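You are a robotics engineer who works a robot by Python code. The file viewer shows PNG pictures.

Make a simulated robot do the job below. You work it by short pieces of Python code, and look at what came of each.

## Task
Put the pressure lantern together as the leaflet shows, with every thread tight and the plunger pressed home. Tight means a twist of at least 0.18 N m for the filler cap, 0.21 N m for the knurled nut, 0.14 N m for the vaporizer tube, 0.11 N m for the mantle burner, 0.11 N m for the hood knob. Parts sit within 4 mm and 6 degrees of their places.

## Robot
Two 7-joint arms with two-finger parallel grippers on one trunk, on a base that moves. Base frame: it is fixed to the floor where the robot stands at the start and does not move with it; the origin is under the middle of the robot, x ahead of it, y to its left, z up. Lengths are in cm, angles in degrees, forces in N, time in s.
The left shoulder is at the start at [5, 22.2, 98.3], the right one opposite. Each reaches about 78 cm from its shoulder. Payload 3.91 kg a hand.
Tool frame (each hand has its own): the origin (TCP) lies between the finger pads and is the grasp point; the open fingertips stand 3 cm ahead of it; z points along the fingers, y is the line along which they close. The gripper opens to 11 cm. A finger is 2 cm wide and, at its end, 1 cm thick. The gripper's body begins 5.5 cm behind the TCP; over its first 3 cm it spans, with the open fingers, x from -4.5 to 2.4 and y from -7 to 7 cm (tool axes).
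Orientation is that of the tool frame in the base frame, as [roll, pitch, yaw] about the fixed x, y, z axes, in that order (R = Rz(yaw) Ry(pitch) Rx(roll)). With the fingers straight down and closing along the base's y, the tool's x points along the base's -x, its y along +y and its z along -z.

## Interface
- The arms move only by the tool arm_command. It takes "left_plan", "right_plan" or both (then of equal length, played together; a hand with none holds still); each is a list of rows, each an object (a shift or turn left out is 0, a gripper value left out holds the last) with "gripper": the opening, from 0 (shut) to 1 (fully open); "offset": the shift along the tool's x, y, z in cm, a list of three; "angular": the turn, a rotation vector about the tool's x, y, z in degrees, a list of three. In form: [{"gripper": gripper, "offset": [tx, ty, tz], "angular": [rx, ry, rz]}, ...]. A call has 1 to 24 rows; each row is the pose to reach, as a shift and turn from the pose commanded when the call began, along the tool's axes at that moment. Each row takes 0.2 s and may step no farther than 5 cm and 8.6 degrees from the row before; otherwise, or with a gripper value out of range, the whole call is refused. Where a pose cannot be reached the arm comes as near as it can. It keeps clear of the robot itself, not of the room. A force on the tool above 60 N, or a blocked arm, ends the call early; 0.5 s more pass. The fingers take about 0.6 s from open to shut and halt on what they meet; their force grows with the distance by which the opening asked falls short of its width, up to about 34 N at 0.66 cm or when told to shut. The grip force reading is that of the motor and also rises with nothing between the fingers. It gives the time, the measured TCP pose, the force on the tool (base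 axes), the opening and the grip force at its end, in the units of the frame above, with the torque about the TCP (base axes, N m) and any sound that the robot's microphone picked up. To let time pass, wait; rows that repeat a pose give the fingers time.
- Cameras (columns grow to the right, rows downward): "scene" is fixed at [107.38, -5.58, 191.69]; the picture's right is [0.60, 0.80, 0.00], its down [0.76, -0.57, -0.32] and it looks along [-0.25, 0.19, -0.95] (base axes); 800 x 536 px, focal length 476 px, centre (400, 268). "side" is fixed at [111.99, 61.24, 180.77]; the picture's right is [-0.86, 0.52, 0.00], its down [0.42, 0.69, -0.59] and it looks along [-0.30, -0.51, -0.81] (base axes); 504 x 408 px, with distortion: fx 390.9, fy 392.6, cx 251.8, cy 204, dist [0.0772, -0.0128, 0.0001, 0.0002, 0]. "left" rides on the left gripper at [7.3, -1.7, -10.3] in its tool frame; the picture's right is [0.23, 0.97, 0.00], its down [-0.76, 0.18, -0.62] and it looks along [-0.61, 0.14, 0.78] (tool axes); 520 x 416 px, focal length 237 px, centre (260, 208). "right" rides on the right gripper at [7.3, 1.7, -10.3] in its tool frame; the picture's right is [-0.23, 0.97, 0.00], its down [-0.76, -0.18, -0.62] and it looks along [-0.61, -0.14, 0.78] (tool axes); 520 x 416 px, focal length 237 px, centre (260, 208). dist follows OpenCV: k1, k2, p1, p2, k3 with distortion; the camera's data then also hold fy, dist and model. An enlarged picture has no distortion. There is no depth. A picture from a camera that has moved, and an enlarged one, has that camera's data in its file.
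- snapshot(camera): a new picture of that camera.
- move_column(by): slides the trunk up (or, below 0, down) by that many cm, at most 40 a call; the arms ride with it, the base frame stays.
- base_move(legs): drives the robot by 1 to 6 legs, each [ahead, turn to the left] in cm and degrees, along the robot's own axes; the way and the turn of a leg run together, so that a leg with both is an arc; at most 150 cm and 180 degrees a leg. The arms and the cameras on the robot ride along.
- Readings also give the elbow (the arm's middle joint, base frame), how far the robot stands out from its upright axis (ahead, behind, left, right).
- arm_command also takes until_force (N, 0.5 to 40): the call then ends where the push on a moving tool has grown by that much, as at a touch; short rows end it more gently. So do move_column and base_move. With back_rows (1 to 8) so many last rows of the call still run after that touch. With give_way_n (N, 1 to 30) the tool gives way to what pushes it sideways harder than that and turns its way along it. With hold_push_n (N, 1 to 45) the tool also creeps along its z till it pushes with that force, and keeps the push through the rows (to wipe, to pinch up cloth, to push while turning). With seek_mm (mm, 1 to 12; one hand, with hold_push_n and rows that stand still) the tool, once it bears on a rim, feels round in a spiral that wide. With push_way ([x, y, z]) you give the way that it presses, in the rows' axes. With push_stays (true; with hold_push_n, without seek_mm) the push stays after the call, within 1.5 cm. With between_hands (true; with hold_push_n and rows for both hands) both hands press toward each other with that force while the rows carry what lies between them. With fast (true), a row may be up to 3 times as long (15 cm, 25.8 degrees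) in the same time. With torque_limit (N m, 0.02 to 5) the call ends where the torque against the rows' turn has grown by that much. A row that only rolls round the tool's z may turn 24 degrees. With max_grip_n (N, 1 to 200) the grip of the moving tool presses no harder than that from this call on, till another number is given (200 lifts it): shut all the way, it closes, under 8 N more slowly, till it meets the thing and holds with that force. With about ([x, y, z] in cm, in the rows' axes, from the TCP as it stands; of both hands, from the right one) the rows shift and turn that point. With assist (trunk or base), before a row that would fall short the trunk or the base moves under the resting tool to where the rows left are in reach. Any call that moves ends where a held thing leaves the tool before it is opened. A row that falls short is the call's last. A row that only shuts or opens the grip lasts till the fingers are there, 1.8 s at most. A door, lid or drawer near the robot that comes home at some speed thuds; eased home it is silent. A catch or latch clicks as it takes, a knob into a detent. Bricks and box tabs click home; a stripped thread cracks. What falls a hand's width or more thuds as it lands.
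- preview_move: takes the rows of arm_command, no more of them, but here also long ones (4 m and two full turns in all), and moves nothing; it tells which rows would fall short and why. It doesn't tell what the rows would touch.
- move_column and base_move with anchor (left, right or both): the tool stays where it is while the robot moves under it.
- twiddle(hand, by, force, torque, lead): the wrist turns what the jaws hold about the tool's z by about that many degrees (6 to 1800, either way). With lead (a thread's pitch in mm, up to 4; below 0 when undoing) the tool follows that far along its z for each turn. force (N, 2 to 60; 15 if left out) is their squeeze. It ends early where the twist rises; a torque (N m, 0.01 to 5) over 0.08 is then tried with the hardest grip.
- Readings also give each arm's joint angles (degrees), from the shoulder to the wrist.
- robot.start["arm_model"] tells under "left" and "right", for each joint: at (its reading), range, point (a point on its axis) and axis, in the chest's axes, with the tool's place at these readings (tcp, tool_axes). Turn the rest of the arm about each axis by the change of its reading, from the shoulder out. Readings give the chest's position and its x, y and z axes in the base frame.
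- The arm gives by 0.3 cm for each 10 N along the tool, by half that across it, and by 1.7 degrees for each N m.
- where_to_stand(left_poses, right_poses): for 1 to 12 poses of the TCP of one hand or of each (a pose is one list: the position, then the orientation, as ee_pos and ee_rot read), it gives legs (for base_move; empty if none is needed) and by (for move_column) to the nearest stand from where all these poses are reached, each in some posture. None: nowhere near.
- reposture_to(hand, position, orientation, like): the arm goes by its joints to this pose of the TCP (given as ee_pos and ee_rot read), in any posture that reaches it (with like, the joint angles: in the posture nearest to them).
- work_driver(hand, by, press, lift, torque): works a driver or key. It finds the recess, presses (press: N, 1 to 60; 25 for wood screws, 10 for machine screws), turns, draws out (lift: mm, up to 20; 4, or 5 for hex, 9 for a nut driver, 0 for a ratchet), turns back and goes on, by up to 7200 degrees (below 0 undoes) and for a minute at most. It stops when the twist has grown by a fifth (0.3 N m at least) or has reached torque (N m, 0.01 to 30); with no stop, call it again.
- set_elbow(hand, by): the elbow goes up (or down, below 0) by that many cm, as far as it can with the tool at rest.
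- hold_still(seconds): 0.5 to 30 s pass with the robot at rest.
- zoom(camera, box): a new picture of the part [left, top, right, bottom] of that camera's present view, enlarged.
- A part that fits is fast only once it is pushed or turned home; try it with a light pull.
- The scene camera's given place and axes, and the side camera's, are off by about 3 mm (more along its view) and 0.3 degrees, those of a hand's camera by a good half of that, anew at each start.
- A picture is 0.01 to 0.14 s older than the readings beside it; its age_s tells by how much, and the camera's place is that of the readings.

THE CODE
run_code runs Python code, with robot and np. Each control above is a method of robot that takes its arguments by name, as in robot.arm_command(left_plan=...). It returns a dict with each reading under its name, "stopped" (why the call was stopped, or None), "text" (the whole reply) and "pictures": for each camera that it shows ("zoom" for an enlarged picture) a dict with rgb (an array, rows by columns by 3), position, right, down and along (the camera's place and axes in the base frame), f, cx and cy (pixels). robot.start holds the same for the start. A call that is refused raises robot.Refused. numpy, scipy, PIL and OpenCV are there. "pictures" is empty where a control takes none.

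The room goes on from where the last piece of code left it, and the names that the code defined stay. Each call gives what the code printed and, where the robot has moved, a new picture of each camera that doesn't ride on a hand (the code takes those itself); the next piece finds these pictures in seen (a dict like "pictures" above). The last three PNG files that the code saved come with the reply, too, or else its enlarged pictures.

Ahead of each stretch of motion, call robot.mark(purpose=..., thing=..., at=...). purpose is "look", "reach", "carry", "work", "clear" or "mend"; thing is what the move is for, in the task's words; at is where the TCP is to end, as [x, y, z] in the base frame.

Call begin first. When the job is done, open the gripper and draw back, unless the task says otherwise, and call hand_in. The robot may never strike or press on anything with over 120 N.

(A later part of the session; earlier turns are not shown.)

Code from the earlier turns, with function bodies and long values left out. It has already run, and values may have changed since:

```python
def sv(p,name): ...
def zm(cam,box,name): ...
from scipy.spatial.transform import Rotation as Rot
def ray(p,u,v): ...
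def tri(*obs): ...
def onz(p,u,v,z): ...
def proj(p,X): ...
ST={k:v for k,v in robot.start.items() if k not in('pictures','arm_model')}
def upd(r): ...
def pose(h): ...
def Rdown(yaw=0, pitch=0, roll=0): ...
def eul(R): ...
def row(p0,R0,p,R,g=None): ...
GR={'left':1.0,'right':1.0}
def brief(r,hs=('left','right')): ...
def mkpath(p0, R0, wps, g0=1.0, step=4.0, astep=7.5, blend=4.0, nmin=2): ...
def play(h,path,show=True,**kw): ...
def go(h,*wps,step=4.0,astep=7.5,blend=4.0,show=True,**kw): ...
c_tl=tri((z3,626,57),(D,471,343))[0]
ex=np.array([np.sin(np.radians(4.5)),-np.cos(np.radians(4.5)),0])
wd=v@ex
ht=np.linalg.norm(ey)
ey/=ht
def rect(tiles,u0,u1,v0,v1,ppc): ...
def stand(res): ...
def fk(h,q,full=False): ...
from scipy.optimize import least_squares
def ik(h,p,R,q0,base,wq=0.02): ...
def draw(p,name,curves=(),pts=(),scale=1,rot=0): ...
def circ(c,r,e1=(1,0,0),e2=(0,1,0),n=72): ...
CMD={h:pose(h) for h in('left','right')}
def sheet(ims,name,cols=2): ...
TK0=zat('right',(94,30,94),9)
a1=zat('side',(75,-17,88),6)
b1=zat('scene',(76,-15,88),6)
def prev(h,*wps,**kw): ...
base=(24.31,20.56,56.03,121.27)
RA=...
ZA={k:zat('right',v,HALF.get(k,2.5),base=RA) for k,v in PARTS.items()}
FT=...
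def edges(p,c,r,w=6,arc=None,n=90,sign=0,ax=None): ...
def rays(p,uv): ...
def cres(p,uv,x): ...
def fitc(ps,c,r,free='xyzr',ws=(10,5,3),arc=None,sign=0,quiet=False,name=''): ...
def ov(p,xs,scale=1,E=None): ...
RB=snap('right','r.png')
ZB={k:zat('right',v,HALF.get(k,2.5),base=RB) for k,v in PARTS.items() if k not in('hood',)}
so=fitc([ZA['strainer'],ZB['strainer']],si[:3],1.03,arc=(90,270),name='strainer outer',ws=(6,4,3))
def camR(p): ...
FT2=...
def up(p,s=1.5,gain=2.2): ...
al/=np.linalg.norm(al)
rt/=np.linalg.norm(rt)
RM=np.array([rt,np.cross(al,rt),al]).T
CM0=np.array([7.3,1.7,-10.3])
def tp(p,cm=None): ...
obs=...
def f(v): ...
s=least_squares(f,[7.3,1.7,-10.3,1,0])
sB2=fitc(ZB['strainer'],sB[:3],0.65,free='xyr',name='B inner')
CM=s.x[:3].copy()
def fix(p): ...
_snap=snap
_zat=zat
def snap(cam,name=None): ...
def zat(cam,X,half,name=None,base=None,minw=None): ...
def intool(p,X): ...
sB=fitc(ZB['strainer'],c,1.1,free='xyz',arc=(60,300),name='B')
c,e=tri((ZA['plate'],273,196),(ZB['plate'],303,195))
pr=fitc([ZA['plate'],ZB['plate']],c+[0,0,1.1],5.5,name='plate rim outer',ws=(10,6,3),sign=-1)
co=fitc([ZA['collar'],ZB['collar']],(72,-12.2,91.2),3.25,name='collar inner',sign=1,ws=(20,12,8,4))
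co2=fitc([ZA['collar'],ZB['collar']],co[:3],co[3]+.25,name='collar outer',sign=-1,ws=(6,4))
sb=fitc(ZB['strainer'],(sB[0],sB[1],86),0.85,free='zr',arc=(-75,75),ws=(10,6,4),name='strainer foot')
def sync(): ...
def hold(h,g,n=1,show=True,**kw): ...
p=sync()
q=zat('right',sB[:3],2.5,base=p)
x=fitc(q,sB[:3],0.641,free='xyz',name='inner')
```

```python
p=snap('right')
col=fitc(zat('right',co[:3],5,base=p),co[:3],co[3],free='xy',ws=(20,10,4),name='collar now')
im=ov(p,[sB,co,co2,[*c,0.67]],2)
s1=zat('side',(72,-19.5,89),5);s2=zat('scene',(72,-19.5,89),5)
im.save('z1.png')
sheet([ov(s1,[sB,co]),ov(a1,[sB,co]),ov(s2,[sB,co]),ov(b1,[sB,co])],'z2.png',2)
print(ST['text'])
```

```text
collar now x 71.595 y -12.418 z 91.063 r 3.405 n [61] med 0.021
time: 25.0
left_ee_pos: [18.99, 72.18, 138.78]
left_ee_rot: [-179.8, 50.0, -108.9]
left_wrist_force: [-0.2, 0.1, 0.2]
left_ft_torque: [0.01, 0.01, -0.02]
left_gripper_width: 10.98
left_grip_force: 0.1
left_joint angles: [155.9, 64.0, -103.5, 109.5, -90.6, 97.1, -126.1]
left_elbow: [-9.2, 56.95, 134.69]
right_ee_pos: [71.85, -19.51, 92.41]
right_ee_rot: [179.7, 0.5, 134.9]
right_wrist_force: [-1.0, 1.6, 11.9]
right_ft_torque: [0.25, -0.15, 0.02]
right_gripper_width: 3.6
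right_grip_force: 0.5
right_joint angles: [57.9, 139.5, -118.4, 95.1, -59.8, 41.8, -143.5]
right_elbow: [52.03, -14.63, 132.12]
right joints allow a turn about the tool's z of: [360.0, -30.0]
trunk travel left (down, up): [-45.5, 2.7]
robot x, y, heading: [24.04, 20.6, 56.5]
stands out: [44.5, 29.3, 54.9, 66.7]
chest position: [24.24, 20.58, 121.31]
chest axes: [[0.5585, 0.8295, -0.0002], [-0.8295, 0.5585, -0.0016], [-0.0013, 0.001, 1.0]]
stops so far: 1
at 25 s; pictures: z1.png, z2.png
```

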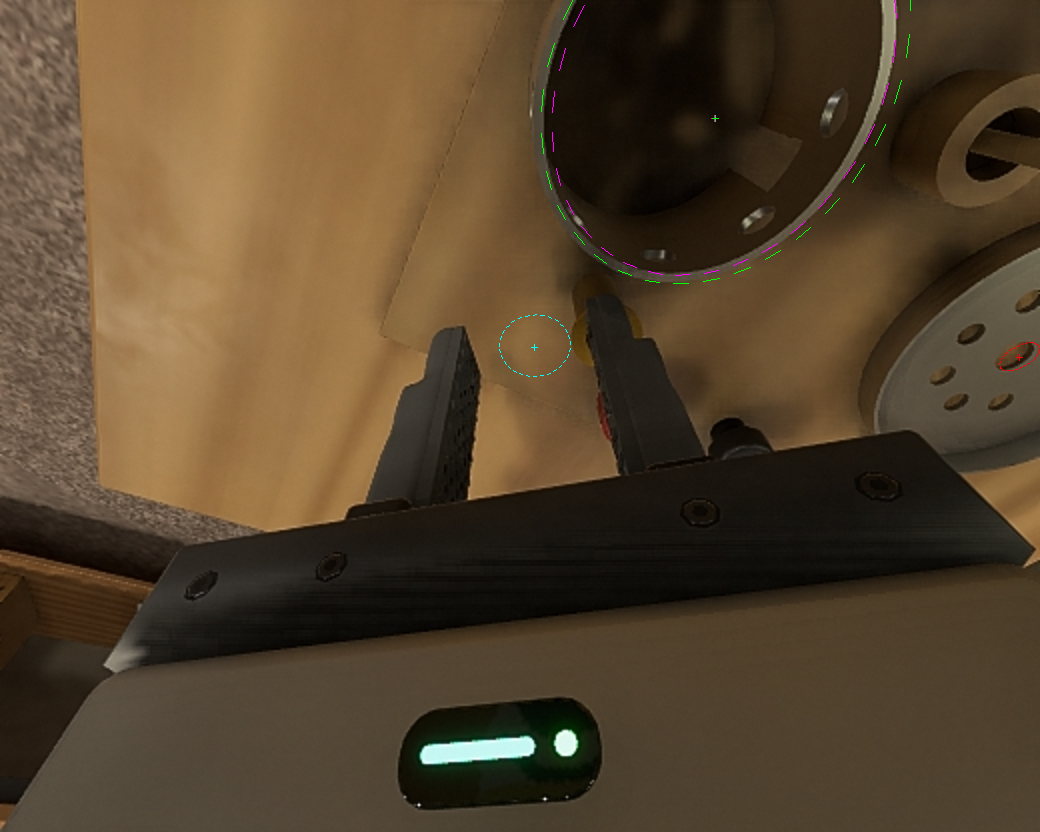

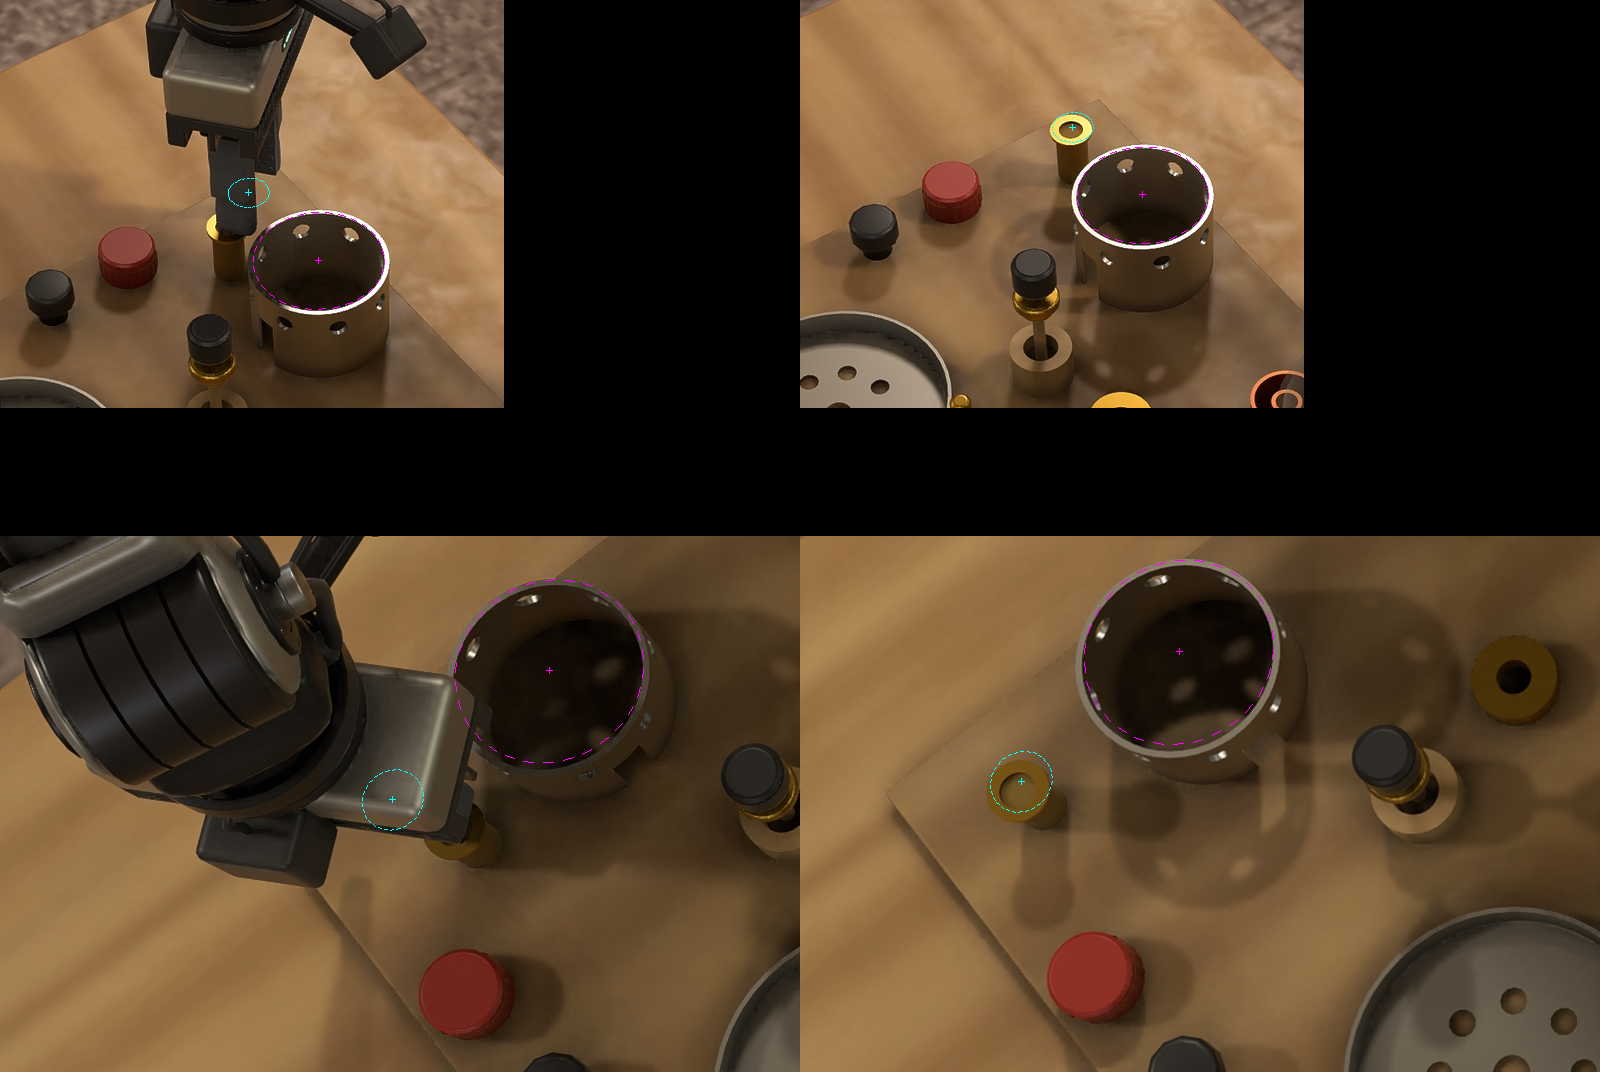

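```python
CMD['right']=(np.array([72.07,-19.56,92.2]),Rdown(-45))
robot.mark(purpose='mend',thing='strainer',at=[73.5,-18,95.5])
go('right',((72.07,-19.56,94.6),Rdown(-45)),((73.6,-18.0,95.6),Rdown(-62)),step=2.0,blend=1)
p=snap('right');print(p['tcp'],eul(p['Rt']))
q=zat('right',(73.7,-17.8,89.5),2.5,base=p)
sheet([p,q],'z1.png',2)
```

```text
t=26.5 stop=None
 right p=[73.41, -17.85, 95.49] r=[-180.0, 0.1, 117.9] F=[-0.1, 0.1, 0.6] T=[-0.04, -0.02, -0.01] w=3.64 gf=0.1 q=[49.6, 139.7, -111.4, 97.6, -54.4, 43.2, -126.0]
 right joints allow a turn about the tool's z of: [360.0, -50.0] | stops so far: 1
[ 73.35 -17.91  95.51] [-179.91    0.08  117.86]
at 26 s; pictures: scene, side, z1.png
```

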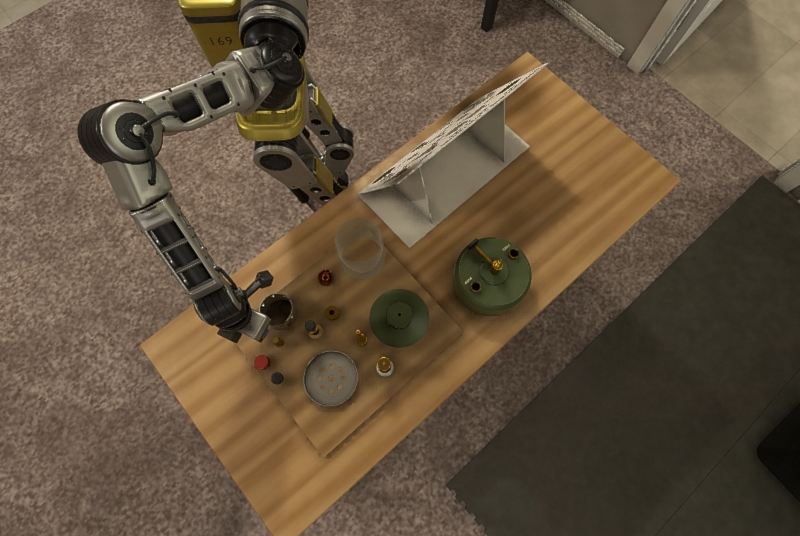

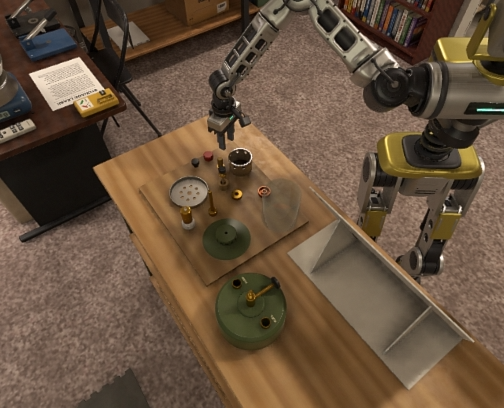

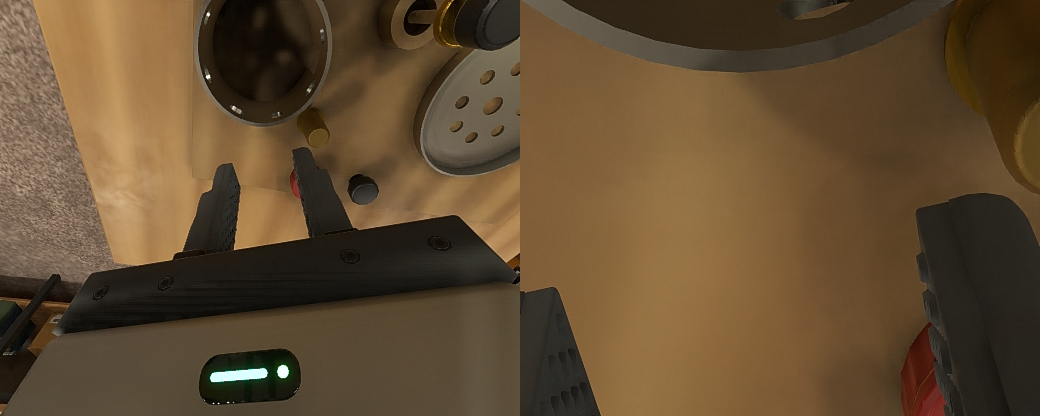

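```python
X=onz(p,314,128,88);print(X)
q=zat('right',X,3,base=p);s1=zat('side',X,5);s2=zat('scene',X,5)
sheet([up(q,1.5,1.6),up(s1,1.5,1.2),up(s2,1,1.6)],'z1.png',2)
print(ST['text'][-400:])
```

```text
[ 76.72 -15.94  88.  ]
49.6, 139.7, -111.4, 97.6, -54.4, 43.2, -126.0]
right_elbow: [53.24, -13.52, 134.6]
right joints allow a turn about the tool's z of: [360.0, -50.0]
trunk travel left (down, up): [-45.5, 2.7]
robot x, y, heading: [24.05, 20.6, 56.4]
stands out: [44.4, 29.3, 54.7, 67.2]
chest position: [24.17, 20.52, 121.37]
chest axes: [[0.5585, 0.8295, 0.0], [-0.8295, 0.5585, 0.0], [0.0, 0.0, 1.0]]
stops so far: 1
at 26 s; pictures: z1.png
```

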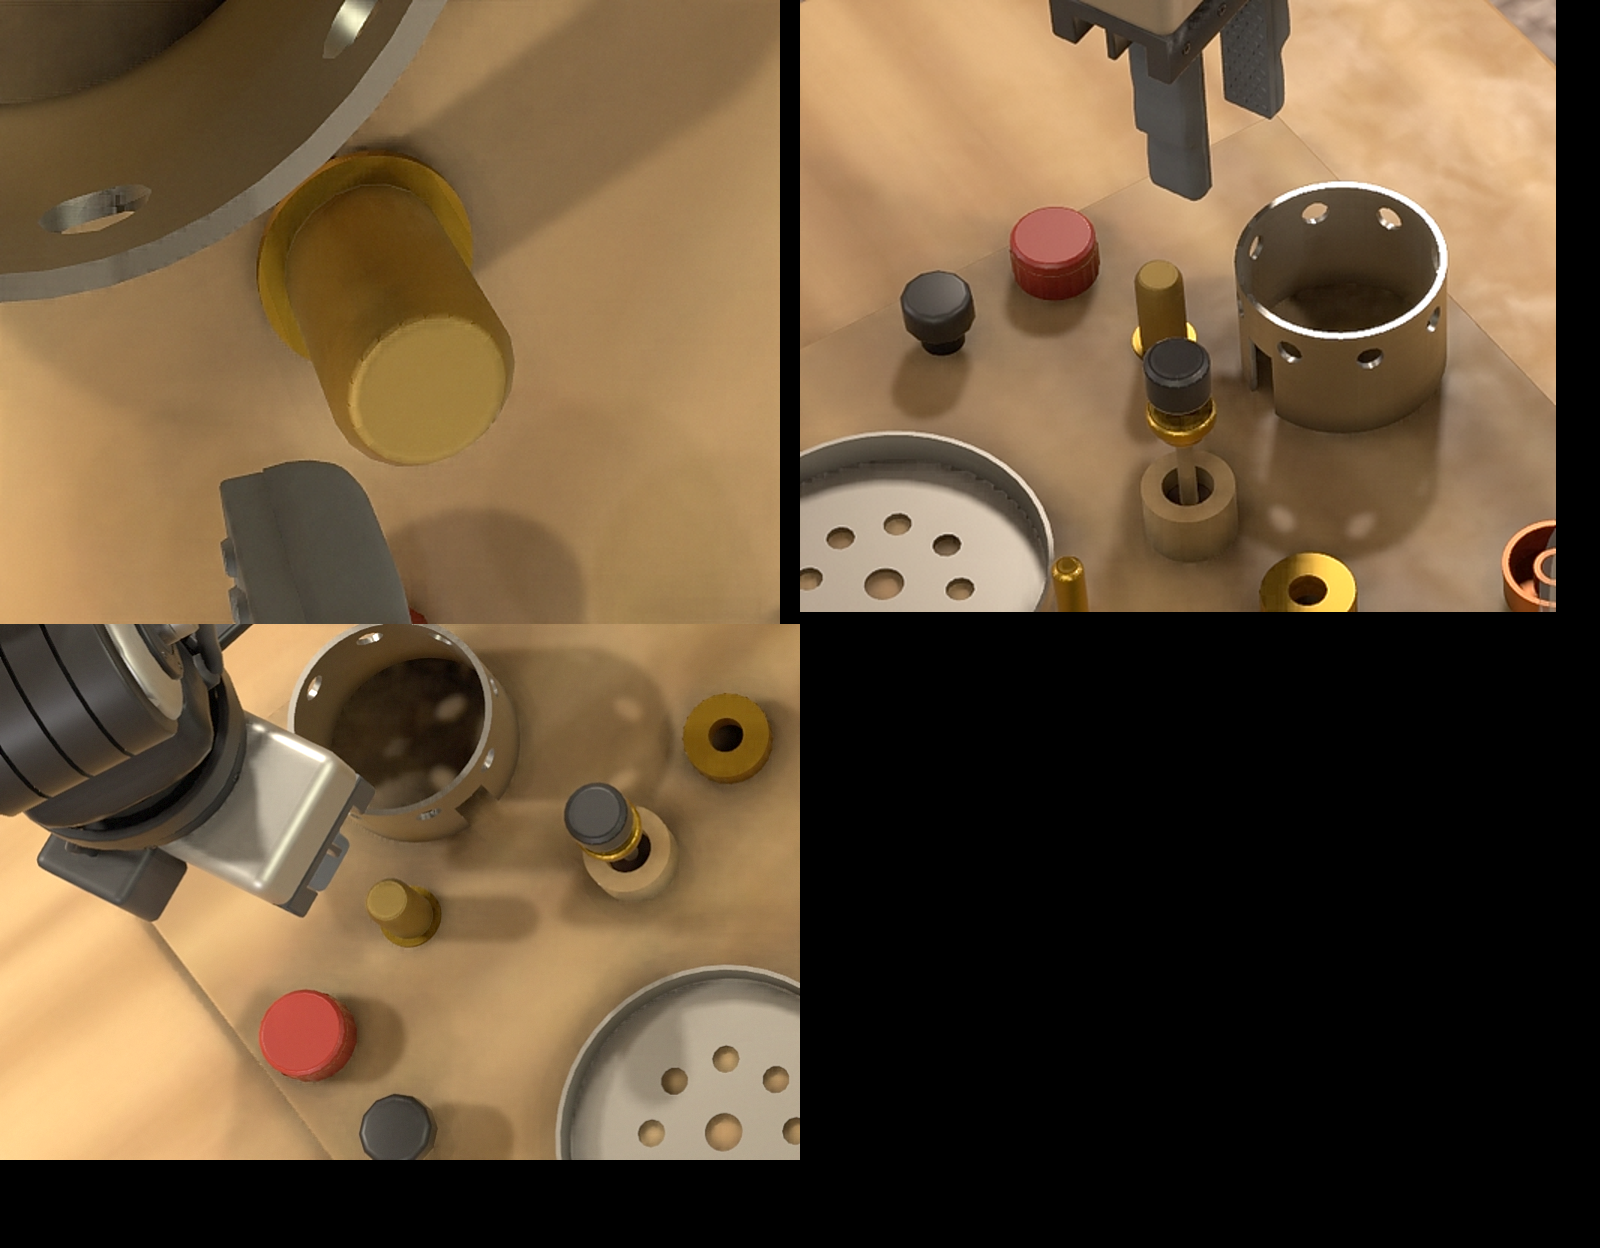

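```python
Pq=p
xf=fitc(q,onz(q,365/1.5,262/1.5,86.15),1.105,free='xyz',arc=[(-120,-10),(30,100)],name='flange',ws=(8,4,3))
xt=fitc(q,(xf[0],xf[1],xf[2]+3.5),0.8,free='zr',arc=(110,250),name='top',ws=(10,5,3))
h1=zat('side',p['tcp']+[0,0,10],13);h2=zat('scene',p['tcp']+[0,0,10],13)
def box(x0,x1,y0,y1,z0,z1):
    c=np.array([[x,y,z] for x in(x0,x1) for y in(y0,y1) for z in(z0,z1)],float)
    return c[[0,1,3,2,0,4,5,1,5,7,3,7,6,2,6,4]]
bs=[box(-4.5,2.4,-5.5,5.5,-5.5,-11),box(6,11,-0.3,3.7,-9,-14),box(-4.5,4.5,-4.5,4.5,-11,-24)]
draw(h1,'z2.png',[p['tcp']+p['Rt'].apply(b) for b in bs],scale=1.5);draw(h2,'z3.png',[p['tcp']+p['Rt'].apply(b) for b in bs])
sheet([ov(q,[xf,xt],1.5),'z2.png','z3.png'],'z1.png',2)
import os;os.remove('z2.png');os.remove('z3.png')
```

```text
flange x 76.803 y -16.047 z 86.346 r 1.105 n [44] med 0.002
top x 76.803 y -16.047 z 89.425 r 0.824 n [35] med 0.004
at 26 s; pictures: z1.png
```

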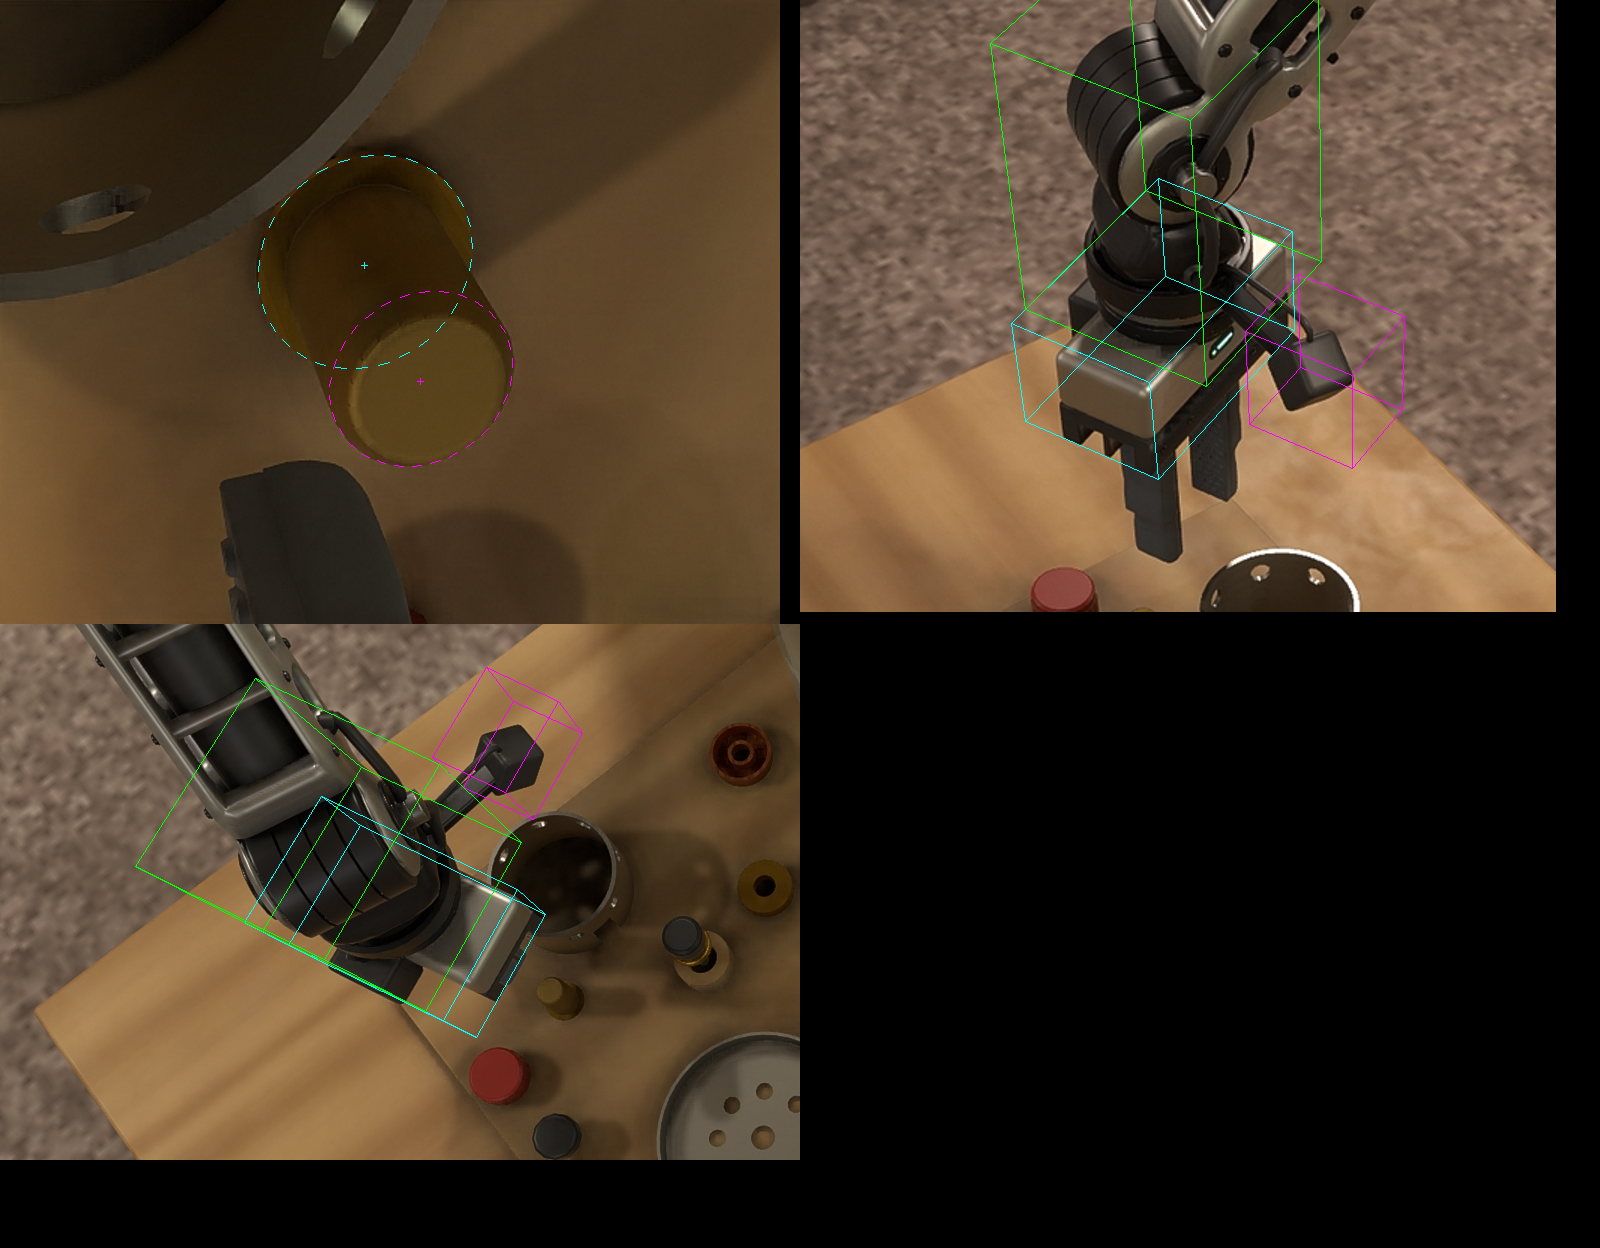

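```python
def boxpts(x0,x1,y0,y1,z0,z1,d=1.0):
    g=[np.linspace(a,b,max(2,int(abs(b-a)/d)+1)) for a,b in((x0,x1),(y0,y1),(z0,z1))]
    P=np.array(np.meshgrid(*g,indexing='ij')).reshape(3,-1).T
    m=np.zeros(len(P),bool)
    for k in range(3): m|=(P[:,k]==g[k][0])|(P[:,k]==g[k][-1])
    return P[m]
def handpts(w):
    fs=[];bs=[]
    for s_ in(1,-1):
        fs+=[boxpts(-1,1,s_*w/2,s_*(w/2+1),3,0.3,.7),boxpts(-1.1,1.1,s_*w/2,s_*(w/2+1.6),0.3,-5.5)]
    yy=max(5.6,w/2+1.6)
    bs=[boxpts(-2.4,2.4,-yy,yy,-5.5,-10.5),boxpts(-4.6,-2.4,-2.6,2.6,-6,-10.5),boxpts(6.2,10,0,3.6,-9.3,-13.3)]
    bs+=[circ((0,0,-z),4.2 if z<16 else 5,n=20) for z in range(11,25,2)]
    return np.vstack(fs),np.vstack(bs)
OBS={'collar':(71.84,-12.35,3.64,91.1),'cap':(78.5,-21.3,1.5,87.7),'knob':(83.6,-20.5,1.3,88.2),'plunger':(80.2,-8.3,1.5,94.5),'nut':(78.6,-3,1.5,87.2),'plate':(90.3,-11.3,5.75,87.7),'tube':(87.6,-1.3,1.2,96.2),'burner':(95.6,-.7,1.9,94.6),'hood':(88.5,8.6,5.9,89),'cup':(71,.6,1.6,87.4),'glass':(72,11,5.4,98),'tank':(94,30.3,8.4,92.4),'stem':(94,30.3,1.2,98.7),'pump':(94.4,24.6,1.3,93.5),'valve':(86.7,30,1.6,96.3)}
def surf(x,y):
    u=(x-102.82)*-0.0815+(y+21.75)*0.9967;v=(x-102.82)*-0.9967+(y+21.75)*-0.0815
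    return np.where((u>0)&(u<39.8)&(v>0)&(v<33.5),86.05,85.2)
def clear(P,skip=()):
    best=(99,'')
    for k,(x,y,r,t) in OBS.items():
        if k in skip: continue
        dr=np.hypot(P[:,0]-x,P[:,1]-y)-r;dz=P[:,2]-t
        d=np.where((dr>0)&(dz>0),np.hypot(dr,dz),np.maximum(dr,dz)).min()
        if d<best[0]: best=(d,k)
    Q=P-c_tl;u=np.clip(Q@ex,0,wd);v=np.clip(Q@ey,0,ht)
    d=np.linalg.norm(Q-u[:,None]*ex-v[:,None]*ey,axis=1).min()
    if d<best[0]: best=(d,'leaflet')
    return best
def chk(p,R,w,skip=()):
    f,b=handpts(w);F=p+R.apply(f);B=p+R.apply(b)
    return clear(np.vstack([F,B]),skip),(B[:,2]-surf(B[:,0],B[:,1])).min(),(F[:,2]-surf(F[:,0],F[:,1])).min()
SH=np.array([45.5,12.3,121.3])
# wrist-centre test: which (q2,q4,q6) margins are there for the best elbow
def reach(p,R,q0=None):
    q,e,el=ik('right',p,R,np.array([70,125,-110,90,-70,55,0.]) if q0 is None else q0,base,wq=0.01)
    return q,e,el
res=[]
for L in [(x,y) for x in range(62,92,3) for y in range(-34,8,3)]:
    zs=float(surf(np.array(L[0]),np.array(L[1])))
    if clear(np.array([[L[0],L[1],zs+.3]]))[0]<2.0: continue
    for phi in range(0,360,15):
        for side in(1,-1):
            al_=50
            R=Rdown(phi+180,al_) if side==1 else Rdown(phi,-al_)
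            G=np.array([L[0],L[1],zs+1.1]);P_=G-R.apply([0,0,2.6])
            W=P_-R.apply([0,0,19])
            if np.linalg.norm(W-SH)>57: continue
            (d,k),hb,hf=chk(P_,R,3.2)
            body=G+3.6*np.array([-np.cos(np.radians(phi)),-np.sin(np.radians(phi)),0])
            if d>1.0 and hb>0.9 and clear(body[None]-[0,0,.8])[0]>1.6 and surf(body[0],body[1])==zs:
                res.append((L,phi,side,round(d,1),k,round(hb,1),round(np.linalg.norm(W-SH)),round(np.degrees(np.arctan2(W[1]-SH[1],W[0]-SH[0])))))
print(len(res))
from collections import defaultdict
dd=defaultdict(list)
for r_ in res:
    if r_[7]>-62: dd[r_[0]].append((r_[1],r_[2],r_[3],r_[6],r_[7]))
for k,v in dd.items(): print(k,[tuple(float(x) for x in t) for t in v])
```

```text
, 29.0, -35.0), (105.0, 1.0, 3.2, 27.0, -45.0), (105.0, -1.0, 3.2, 27.0, -45.0), (120.0, 1.0, 4.0, 27.0, -60.0), (120.0, -1.0, 4.0, 27.0, -60.0), (300.0, 1.0, 2.7, 54.0, -60.0), (300.0, -1.0, 2.7, 54.0, -60.0)]
(62, -13) [(90.0, 1.0, 2.2, 28.0, -28.0), (90.0, -1.0, 2.2, 28.0, -28.0), (105.0, 1.0, 3.5, 26.0, -37.0), (105.0, -1.0, 3.5, 26.0, -37.0), (120.0, 1.0, 3.5, 25.0, -53.0), (120.0, -1.0, 3.5, 25.0, -53.0)]
(62, -10) [(90.0, 1.0, 1.1, 27.0, -19.0), (90.0, -1.0, 1.1, 27.0, -19.0), (105.0, 1.0, 3.7, 25.0, -27.0), (105.0, -1.0, 3.7, 25.0, -27.0), (120.0, 1.0, 4.0, 24.0, -44.0), (120.0, -1.0, 4.0, 24.0, -44.0)]
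(62, -7) [(105.0, 1.0, 3.9, 25.0, -15.0), (105.0, -1.0, 3.9, 25.0, -15.0), (120.0, 1.0, 5.6, 23.0, -31.0), (120.0, -1.0, 5.6, 23.0, -31.0), (135.0, 1.0, 6.2, 23.0, -58.0), (135.0, -1.0, 6.2, 23.0, -58.0)]
(62, -4) [(105.0, 1.0, 2.5, 24.0, -1.0), (105.0, -1.0, 2.5, 24.0, -1.0), (120.0, 1.0, 5.2, 23.0, -13.0), (120.0, -1.0, 5.2, 23.0, -13.0), (135.0, 1.0, 5.7, 22.0, -44.0), (135.0, -1.0, 5.7, 22.0, -44.0)]
(62, -1) [(105.0, 1.0, 1.8, 25.0, 12.0), (105.0, -1.0, 1.8, 25.0, 12.0), (120.0, 1.0, 3.7, 23.0, 7.0), (120.0, -1.0, 3.7, 23.0, 7.0), (135.0, 1.0, 4.9, 22.0, -18.0), (135.0, -1.0, 4.9, 22.0, -18.0)]
(62, 2) [(120.0, 1.0, 1.9, 23.0, 26.0), (120.0, -1.0, 2.4, 23.0, 26.0), (135.0, 1.0, 4.1, 22.0, 16.0), (135.0, -1.0, 4.1, 22.0, 16.0), (150.0, 1.0, 5.3, 21.0, -43.0), (150.0, -1.0, 5.3, 21.0, -43.0), (270.0, 1.0, 2.2, 38.0, -58.0), (270.0, -1.0, 2.2, 38.0, -58.0), (285.0, 1.0, 1.9, 40.0, -52.0), (285.0, -1.0, 1.0, 40.0, -52.0)]
(62, 5) [(120.0, -1.0, 1.8, 24.0, 41.0), (135.0, 1.0, 3.5, 22.0, 43.0), (135.0, -1.0, 3.5, 22.0, 43.0), (150.0, 1.0, 3.5, 21.0, 24.0), (150.0, -1.0, 3.5, 21.0, 24.0), (270.0, 1.0, 3.6, 36.0, -55.0), (270.0, -1.0, 3.6, 36.0, -55.0), (285.0, 1.0, 1.4, 38.0, -48.0), (285.0, -1.0, 2.4, 38.0, -48.0), (300.0, -1.0, 1.9, 39.0, -41.0)]
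(65, -34) [(30.0, 1.0, 2.8, 55.0, -48.0), (30.0, -1.0, 5.2, 55.0, -48.0), (45.0, -1.0, 5.3, 51.0, -48.0), (60.0, -1.0, 4.5, 47.0, -49.0), (75.0, -1.0, 4.1, 44.0, -52.0), (90.0, -1.0, 5.0, 41.0, -57.0)]
(65, -31) [(15.0, 1.0, 4.4, 57.0, -48.0), (15.0, -1.0, 4.3, 57.0, -48.0), (30.0, -1.0, 4.0, 53.0, -46.0), (45.0, -1.0, 3.8, 49.0, -45.0), (60.0, -1.0, 2.8, 45.0, -46.0), (75.0, -1.0, 2.7, 42.0, -49.0), (90.0, -1.0, 3.4, 39.0, -54.0), (105.0, 1.0, 4.2, 38.0, -61.0), (105.0, -1.0, 4.2, 38.0, -61.0)]
(65, -28) [(15.0, 1.0, 1.5, 55.0, -45.0), (15.0, -1.0, 2.9, 55.0, -45.0), (30.0, -1.0, 2.1, 51.0, -43.0), (45.0, -1.0, 1.0, 47.0, -43.0), (90.0, -1.0, 1.4, 37.0, -51.0), (105.0, 1.0, 2.3, 36.0, -58.0), (105.0, -1.0, 2.3, 36.0, -58.0)]
(65, -25) [(0.0, 1.0, 2.3, 56.0, -46.0), (0.0, -1.0, 2.2, 56.0, -46.0), (15.0, -1.0, 1.2, 53.0, -43.0)]
(65, -22) [(120.0, 1.0, 1.7, 31.0, -61.0), (120.0, -1.0, 1.7, 31.0, -61.0), (345.0, 1.0, 2.3, 57.0, -47.0), (345.0, -1.0, 1.9, 57.0, -47.0)]
(65, -19) [(120.0, 1.0, 1.7, 29.0, -57.0), (120.0, -1.0, 1.7, 29.0, -57.0), (330.0, 1.0, 1.5, 56.0, -49.0), (330.0, -1.0, 1.5, 56.0, -49.0)]
(65, -16) [(120.0, 1.0, 1.1, 28.0, -51.0), (120.0, -1.0, 1.1, 28.0, -51.0)]
(65, -7) [(105.0, 1.0, 1.3, 26.0, -12.0), (105.0, -1.0, 1.3, 26.0, -12.0), (120.0, 1.0, 3.5, 24.0, -24.0), (120.0, -1.0, 3.5, 24.0, -24.0)]
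(65, -4) [(15.0, -1.0, 1.0, 43.0, -19.0), (120.0, 1.0, 2.6, 24.0, -10.0), (120.0, -1.0, 2.6, 24.0, -10.0), (135.0, 1.0, 3.3, 23.0, -31.0), (135.0, -1.0, 3.3, 23.0, -31.0)]
(65, -1) [(0.0, -1.0, 1.0, 44.0, -20.0), (120.0, 1.0, 1.1, 24.0, 5.0), (120.0, -1.0, 1.1, 24.0, 5.0), (135.0, 1.0, 1.9, 23.0, -12.0), (135.0, -1.0, 1.9, 23.0, -12.0)]
(65, 2) [(255.0, 1.0, 1.6, 37.0, -60.0), (255.0, -1.0, 1.6, 37.0, -60.0)]
(65, 5) [(270.0, 1.0, 1.3, 37.0, -51.0), (270.0, -1.0, 1.3, 37.0, -51.0), (285.0, -1.0, 1.1, 39.0, -44.0), (300.0, -1.0, 1.1, 41.0, -38.0)]
(68, -34) [(30.0, 1.0, 3.0, 57.0, -46.0), (30.0, -1.0, 4.1, 57.0, -46.0), (45.0, -1.0, 3.9, 53.0, -45.0), (60.0, -1.0, 3.8, 49.0, -46.0), (75.0, -1.0, 4.0, 46.0, -49.0), (90.0, -1.0, 4.2, 43.0, -53.0), (105.0, 1.0, 2.2, 41.0, -59.0), (105.0, -1.0, 5.7, 41.0, -59.0)]
(68, -31) [(30.0, -1.0, 2.4, 55.0, -44.0), (45.0, -1.0, 2.5, 51.0, -43.0), (60.0, -1.0, 2.5, 47.0, -43.0), (75.0, -1.0, 2.2, 44.0, -46.0), (90.0, -1.0, 2.2, 41.0, -50.0), (105.0, 1.0, 1.3, 39.0, -56.0), (105.0, -1.0, 3.1, 39.0, -56.0)]
(68, -28) [(15.0, 1.0, 1.9, 57.0, -43.0), (15.0, -1.0, 1.3, 57.0, -43.0), (30.0, -1.0, 1.4, 53.0, -41.0), (45.0, -1.0, 1.1, 49.0, -40.0), (105.0, -1.0, 1.1, 37.0, -53.0), (120.0, 1.0, 2.2, 36.0, -61.0), (120.0, -1.0, 2.2, 36.0, -61.0)]
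(68, -4) [(135.0, 1.0, 1.0, 23.0, -23.0), (135.0, -1.0, 1.0, 23.0, -23.0), (150.0, 1.0, 1.3, 23.0, -44.0), (150.0, -1.0, 1.3, 23.0, -44.0)]
(71, -34) [(45.0, -1.0, 2.7, 55.0, -43.0), (60.0, -1.0, 2.9, 51.0, -43.0), (75.0, -1.0, 2.7, 47.0, -46.0), (90.0, -1.0, 3.8, 45.0, -49.0), (105.0, -1.0, 4.5, 43.0, -55.0)]
(71, -31) [(45.0, -1.0, 1.3, 53.0, -40.0), (60.0, -1.0, 1.3, 49.0, -41.0), (75.0, -1.0, 1.4, 46.0, -43.0), (90.0, -1.0, 2.0, 43.0, -46.0), (105.0, -1.0, 2.0, 41.0, -52.0), (120.0, 1.0, 2.8, 40.0, -59.0), (120.0, -1.0, 3.0, 40.0, -59.0)]
(74, -34) [(60.0, -1.0, 1.9, 53.0, -41.0), (75.0, -1.0, 2.1, 49.0, -43.0), (90.0, -1.0, 2.0, 46.0, -46.0), (105.0, -1.0, 3.1, 44.0, -51.0), (120.0, -1.0, 3.8, 43.0, -58.0)]
(74, -31) [(105.0, -1.0, 1.9, 42.0, -48.0), (120.0, -1.0, 2.8, 41.0, -55.0)]
(74, -28) [(135.0, 1.0, 1.2, 39.0, -60.0), (135.0, -1.0, 1.2, 39.0, -60.0)]
(77, -34) [(60.0, -1.0, 1.9, 55.0, -39.0), (75.0, -1.0, 1.5, 51.0, -40.0), (90.0, -1.0, 1.5, 48.0, -43.0), (105.0, -1.0, 1.7, 46.0, -48.0), (120.0, -1.0, 2.6, 45.0, -54.0), (135.0, 1.0, 3.5, 45.0, -60.0), (135.0, -1.0, 3.5, 45.0, -60.0)]
(77, -31) [(120.0, -1.0, 2.0, 43.0, -51.0), (135.0, 1.0, 2.3, 43.0, -58.0), (135.0, -1.0, 2.5, 43.0, -58.0)]
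(77, -28) [(135.0, -1.0, 1.1, 41.0, -55.0)]
(77, 2) [(210.0, 1.0, 1.0, 32.0, -47.0), (210.0, -1.0, 1.0, 32.0, -47.0)]
(80, -34) [(75.0, -1.0, 1.7, 54.0, -38.0), (90.0, -1.0, 1.5, 50.0, -41.0), (105.0, -1.0, 1.5, 48.0, -45.0), (120.0, -1.0, 1.9, 46.0, -51.0), (135.0, -1.0, 2.6, 47.0, -57.0)]
(80, -31) [(135.0, -1.0, 2.0, 44.0, -54.0), (150.0, 1.0, 2.3, 46.0, -60.0), (150.0, -1.0, 2.3, 46.0, -60.0)]
(80, -28) [(120.0, -1.0, 1.0, 43.0, -45.0)]
(83, -34) [(75.0, -1.0, 1.7, 56.0, -36.0), (90.0, -1.0, 1.8, 52.0, -38.0), (105.0, -1.0, 1.8, 50.0, -42.0), (120.0, -1.0, 1.9, 48.0, -48.0), (135.0, -1.0, 2.5, 48.0, -53.0), (150.0, -1.0, 3.2, 49.0, -59.0)]
(83, -31) [(150.0, -1.0, 2.0, 47.0, -57.0), (165.0, 1.0, 2.3, 49.0, -61.0), (165.0, -1.0, 2.3, 49.0, -61.0)]
(83, -28) [(60.0, -1.0, 1.0, 57.0, -30.0), (150.0, -1.0, 1.2, 45.0, -54.0), (165.0, 1.0, 1.5, 47.0, -59.0), (165.0, -1.0, 1.5, 47.0, -59.0)]
(86, -34) [(90.0, -1.0, 1.8, 55.0, -36.0), (105.0, -1.0, 1.9, 52.0, -40.0), (120.0, -1.0, 2.0, 50.0, -45.0), (135.0, -1.0, 2.7, 50.0, -50.0), (150.0, -1.0, 4.0, 51.0, -55.0), (165.0, 1.0, 4.4, 53.0, -60.0), (165.0, -1.0, 4.4, 53.0, -60.0)]
(86, -31) [(75.0, -1.0, 1.1, 57.0, -31.0), (135.0, -1.0, 1.3, 48.0, -48.0), (150.0, -1.0, 1.4, 49.0, -53.0), (165.0, -1.0, 2.3, 51.0, -58.0), (180.0, 1.0, 3.3, 54.0, -61.0), (180.0, -1.0, 3.3, 54.0, -61.0)]
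(86, -28) [(75.0, -1.0, 1.1, 55.0, -29.0), (180.0, -1.0, 2.0, 51.0, -59.0), (195.0, 1.0, 2.9, 55.0, -61.0), (195.0, -1.0, 2.9, 55.0, -61.0)]
(86, -25) [(210.0, 1.0, 1.0, 57.0, -60.0), (210.0, -1.0, 1.0, 57.0, -60.0)]
(89, -34) [(90.0, -1.0, 2.8, 57.0, -34.0), (105.0, -1.0, 2.4, 54.0, -38.0), (120.0, -1.0, 2.4, 52.0, -42.0), (135.0, -1.0, 2.9, 52.0, -47.0), (150.0, -1.0, 3.8, 52.0, -53.0), (165.0, 1.0, 4.5, 54.0, -57.0), (165.0, -1.0, 5.0, 54.0, -57.0)]
(89, -31) [(90.0, -1.0, 1.7, 55.0, -32.0), (150.0, -1.0, 1.8, 50.0, -50.0), (165.0, -1.0, 2.4, 52.0, -55.0), (180.0, 1.0, 4.0, 55.0, -58.0), (180.0, -1.0, 4.0, 55.0, -58.0)]
(89, -28) [(90.0, -1.0, 1.4, 54.0, -29.0), (165.0, -1.0, 1.3, 50.0, -53.0), (180.0, 1.0, 2.3, 53.0, -56.0), (180.0, -1.0, 2.3, 53.0, -56.0), (195.0, 1.0, 2.9, 56.0, -58.0), (195.0, -1.0, 2.9, 56.0, -58.0)]
(89, -25) [(195.0, 1.0, 1.3, 54.0, -57.0), (195.0, -1.0, 1.3, 54.0, -57.0)]
at 26 s; pictures: none, as the robot has not moved
```

```python
SX=np.array([76.80,-16.05])
print('first pick')
for b in (15,20,25,30,35):
    o=[]
    for y in (-20,-30,-37,-45,-55):
        R=Rdown(y,b);G=np.array([*SX,88.9]);(d,k),hb,hf=chk(G-R.apply([0,0,2.3]),R,2.8);o.append('%d:%.1f%s'%(y,d,k[:3]))
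    print(b,o)
out=[]
for x in (61,62,63,64):
  for y in range(-12,4,2):
    for psi in range(-90,-50,5):
        h=np.array([np.cos(np.radians(psi)),np.sin(np.radians(psi)),0]);F=np.array([x,y,86.3])
        R2=Rdown(psi,45);(d2,k2),hb2,_=chk(F-R2.apply([0,0,2.6]),R2,3.2)
        R1=Rdown(psi,-52);G=F+2.6*h+[0,0,.7];(d1,k1),hb1,_=chk(G-R1.apply([0,0,2.3]),R1,2.6)
        out.append((round(min(d1,d2),1),x,y,psi,k1,k2,round(hb1,1),round(hb2,1)))
out.sort(reverse=True)
for o in out[:14]: print([float(v) if not isinstance(v,str) else v for v in o])
print('at the neck')
for y in (-100,-110,-120,-130,-140):
    R=Rdown(y,-40);G=np.array([93.5,36.3,94.7]);P_=G-R.apply([0,0,2.6]);q_,e,el=reach(P_,R,np.array([90,55,-106,54,-80,77,-20.]))
    W=P_-R.apply([0,0,19]);fa=np.linspace(el,W,15)
    print(y,chk(P_,R,3.4)[0],q_.round(0),round(e,2),'forearm',clear(fa))
```

```text
first pick
15 ['-20:0.7col', '-30:0.9col', '-37:1.0col', '-45:0.9col', '-55:0.7col']
20 ['-20:0.4col', '-30:0.6col', '-37:0.8col', '-45:0.6col', '-55:0.4col']
25 ['-20:0.2col', '-30:0.3col', '-37:0.5col', '-45:0.3col', '-55:0.2col']
30 ['-20:-0.0col', '-30:0.0col', '-37:0.3col', '-45:-0.0col', '-55:-0.0col']
35 ['-20:-0.2col', '-30:-0.1col', '-37:0.1col', '-45:-0.2col', '-55:-0.2col']
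[4.2, 61.0, -12.0, -80.0, 'collar', 'collar', 3.3, 2.4]
[4.2, 61.0, -12.0, -85.0, 'collar', 'collar', 3.3, 2.4]
[3.6, 61.0, -10.0, -85.0, 'collar', 'glass', 3.3, 2.4]
[3.6, 61.0, -12.0, -75.0, 'collar', 'collar', 3.3, 2.4]
[3.4, 61.0, -12.0, -90.0, 'collar', 'glass', 3.3, 2.4]
[3.2, 62.0, -12.0, -80.0, 'collar', 'collar', 3.3, 2.4]
[3.2, 62.0, -12.0, -85.0, 'collar', 'collar', 3.3, 2.4]
[3.0, 62.0, -10.0, -85.0, 'collar', 'glass', 3.3, 2.4]
[2.9, 62.0, -12.0, -75.0, 'collar', 'collar', 3.3, 2.4]
[2.9, 61.0, -10.0, -80.0, 'collar', 'collar', 3.3, 2.4]
[2.9, 61.0, -12.0, -70.0, 'collar', 'collar', 3.3, 2.4]
[2.5, 62.0, -12.0, -70.0, 'collar', 'collar', 3.3, 2.4]
[2.5, 62.0, -12.0, -90.0, 'collar', 'glass', 3.3, 2.4]
[2.5, 61.0, -10.0, -90.0, 'collar', 'glass', 3.3, 2.4]
at the neck
-100 (np.float64(0.07487624482292432), 'stem') [  82.   81. -101.   79.  -61.   38.  -42.] 0.0 forearm (np.float64(13.718247141384953), 'leaflet')
-110 (np.float64(-0.0033583143545894423), 'stem') [  86.   82. -104.   86.  -76.   33.  -19.] 0.0 forearm (np.float64(12.55680553314585), 'leaflet')
-120 (np.float64(-0.27932948942749647), 'stem') [  87.   83. -105.   91.  -96.   32.    8.] 0.0 forearm (np.float64(11.073373046079606), 'leaflet')
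-130 (np.float64(-0.21853928784145404), 'stem') [  85.   82. -103.   95. -114.   35.   33.] 0.0 forearm (np.float64(9.602089016531165), 'leaflet')
-140 (np.float64(0.4527225203718044), 'stem') [  83.   81. -101.   98. -126.   42.   52.] 0.0 forearm (np.float64(8.257145639849622), 'leaflet')
at 26 s; pictures: none, as the robot has not moved
```

```python
sync()
def at(G,R,e): return np.array(G,float)-R.apply([0,0,e])
psi=-80;hh=np.array([np.cos(np.radians(psi)),np.sin(np.radians(psi)),0])
Ra_=Rdown(-37,15);G1=np.array([*SX,88.85])
Fs=np.array([62.3,-10.5,86.35]);G2=Fs+2.55*hh+[0,0,0.8];Rb2=Rdown(psi,-58);Rc=Rdown(psi,45);Rd=Rdown(psi,-40)
seq=[(at(G1,Ra_,5.5),Ra_),(at(G1,Ra_,2.2),Ra_),(at(G1+[0,-1,3],Ra_,2.2),Ra_),(at((70,-20,92),Rdown(-60,-10),2.2),Rdown(-60,-10)),(at((63,-16,90),Rdown(psi,-40),2.2),Rdown(psi,-40)),(at(G2,Rb2,2.2),Rb2),(at(Fs+[0,0,3],Rdown(psi,0),2.6),Rdown(psi,0)),(at(Fs,Rc,2.6),Rc),(at(Fs+[0,0,3.5],Rdown(psi,0),2.6),Rdown(psi,0)),(at(Fs+[0,0,2.6],Rd,2.6),Rd),(at(Fs+[0,0,2.6],Rdown(psi,0),2.5),Rdown(psi,0))]
p0,R0=CMD['right']
for n in (6,8,11):
    print(robot.preview_move(right_plan=[row(p0,R0,*w) for w in seq[:n]])['text'])
q_=np.array(ST['right_joint angles'])
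for w in seq:
    q_,e,el=ik('right',*w,q_,base,wq=0.01);print(q_.round(0),round(e,2),el.round(0),chk(*w,2.8))
```

```text
every row is in reach
every row is in reach
every row is in reach
[  42.  138. -110.  110.  -84.   24. -116.] 0.0 [ 55. -12. 136.] ((np.float64(1.13568314935396), 'collar'), np.float64(12.804018380933698), np.float64(4.955995520620149))
[  44.  132. -114.  106.  -88.   20. -113.] 0.0 [ 57. -12. 134.] ((np.float64(0.9979915157805707), 'collar'), np.float64(9.616463154179769), np.float64(1.7684402938662203))
[  46.  138. -111.  106.  -81.   26. -122.] 0.0 [ 55. -13. 135.] ((np.float64(2.269663653861893), 'collar'), np.float64(12.616463154179769), np.float64(4.76844029386622))
[  65.  143. -117.   88.  -54.   59. -139.] 0.0 [ 50. -16. 130.] ((np.float64(1.8683534507335775), 'collar'), np.float64(13.116264071793381), np.float64(4.988505619923316))
[  79.  147. -131.   76.  -33.   78. -143.] 0.0 [ 47. -17. 125.] ((np.float64(3.326469451537754), 'collar'), np.float64(8.124741429017533), np.float64(3.5443768358182695))
[  97.  143. -140.   60.  -30.   95. -147.] 0.0 [ 48. -17. 117.] ((np.float64(2.4346380473607545), 'collar'), np.float64(2.3943167243927093), np.float64(0.6780164924569902))
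[  47.  147. -122.  126.  -83.   25.  -81.] 0.0 [ 50. -13. 137.] ((np.float64(2.9349166513910556), 'collar'), np.float64(12.249999999999986), np.float64(3.749999999999986))
[  65.  116. -138.  137. -148.   85.    0.] 0.0 [ 62. -12. 125.] ((np.float64(3.4826894223509712), 'collar'), np.float64(2.4935028842544398), np.float64(0.160050506338834))
[  17.  135. -117.  126. -156.   -7.    4.] 0.0 [ 60.  -6. 140.] ((np.float64(3.068181179561025), 'collar'), np.float64(12.749999999999986), np.float64(4.249999999999986))
[  43.  122. -144.   90. -160.  -64.    3.] 0.0 [ 61. -12. 131.] ((np.float64(2.4477609538851612), 'collar'), np.float64(7.38115920626511), np.float64(2.8007946130658468))
[  20.  133. -118.  126. -159.   -5.    6.] 0.0 [ 60.  -7. 139.] ((np.float64(2.8833549470386908), 'collar'), np.float64(11.749999999999986), np.float64(3.249999999999986))
at 26 s; pictures: scene, side
```

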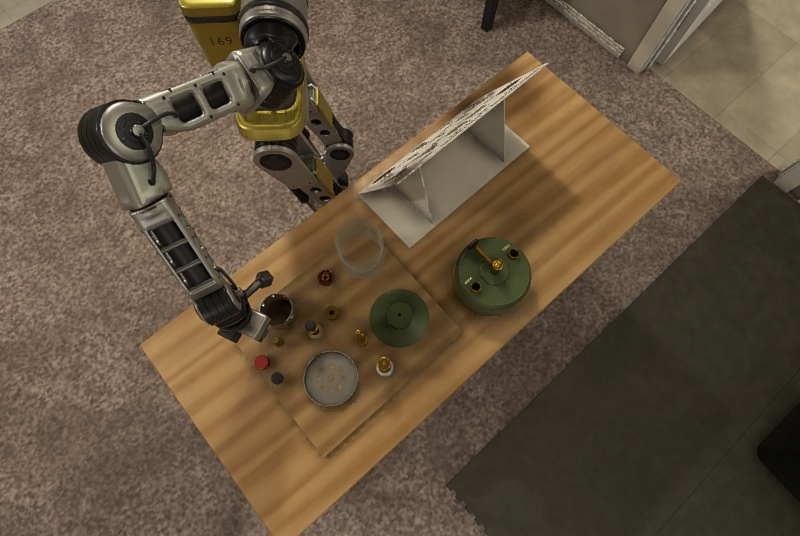

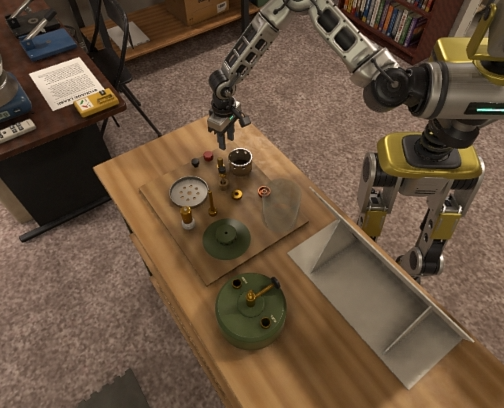

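```python
robot.mark(purpose='mend',thing='strainer (turn it right way up)',at=[float(v) for v in at(G1,Ra_,2.2)])
go('right',(at(G1,Ra_,5.2),Ra_,0.28),step=2.5)
p=snap('right');print(p['tcp'],eul(p['Rt']))
q=zat('right',(*SX,88),2.5,base=p)
xt=fitc(q,(*SX,89.43),0.824,free='xy',arc=(100,260),name='top',ws=(14,7,3))
xf=fitc(q,(xt[0],xt[1],86.33),1.105,free='xy',arc=(-100,100),name='flange',ws=(10,5,3))
sheet([ov(p,[xt,xf],1.5),ov(q,[xt,xf],1.5)],'z1.png')
```

```text
t=28.0 stop=None
 right p=[75.75, -15.27, 93.86] r=[-179.8, 15.2, 143.0] F=[0.5, 0.4, -0.9] T=[0.0, 0.02, 0.0] w=3.19 gf=0.1 q=[35.0, 135.1, -109.3, 109.5, -79.7, 17.3, -117.2]
 right joints allow a turn about the tool's z of: [360.0, -50.0] | stops so far: 1
[ 75.74 -15.28  93.89] [-179.93   15.09  142.94]
top x 76.889 y -16.067 z 89.430 r 0.824 n [31] med 0.012
flange x 76.866 y -16.042 z 86.330 r 1.105 n [9] med 0.005
at 28 s; pictures: scene, side, z1.png
```

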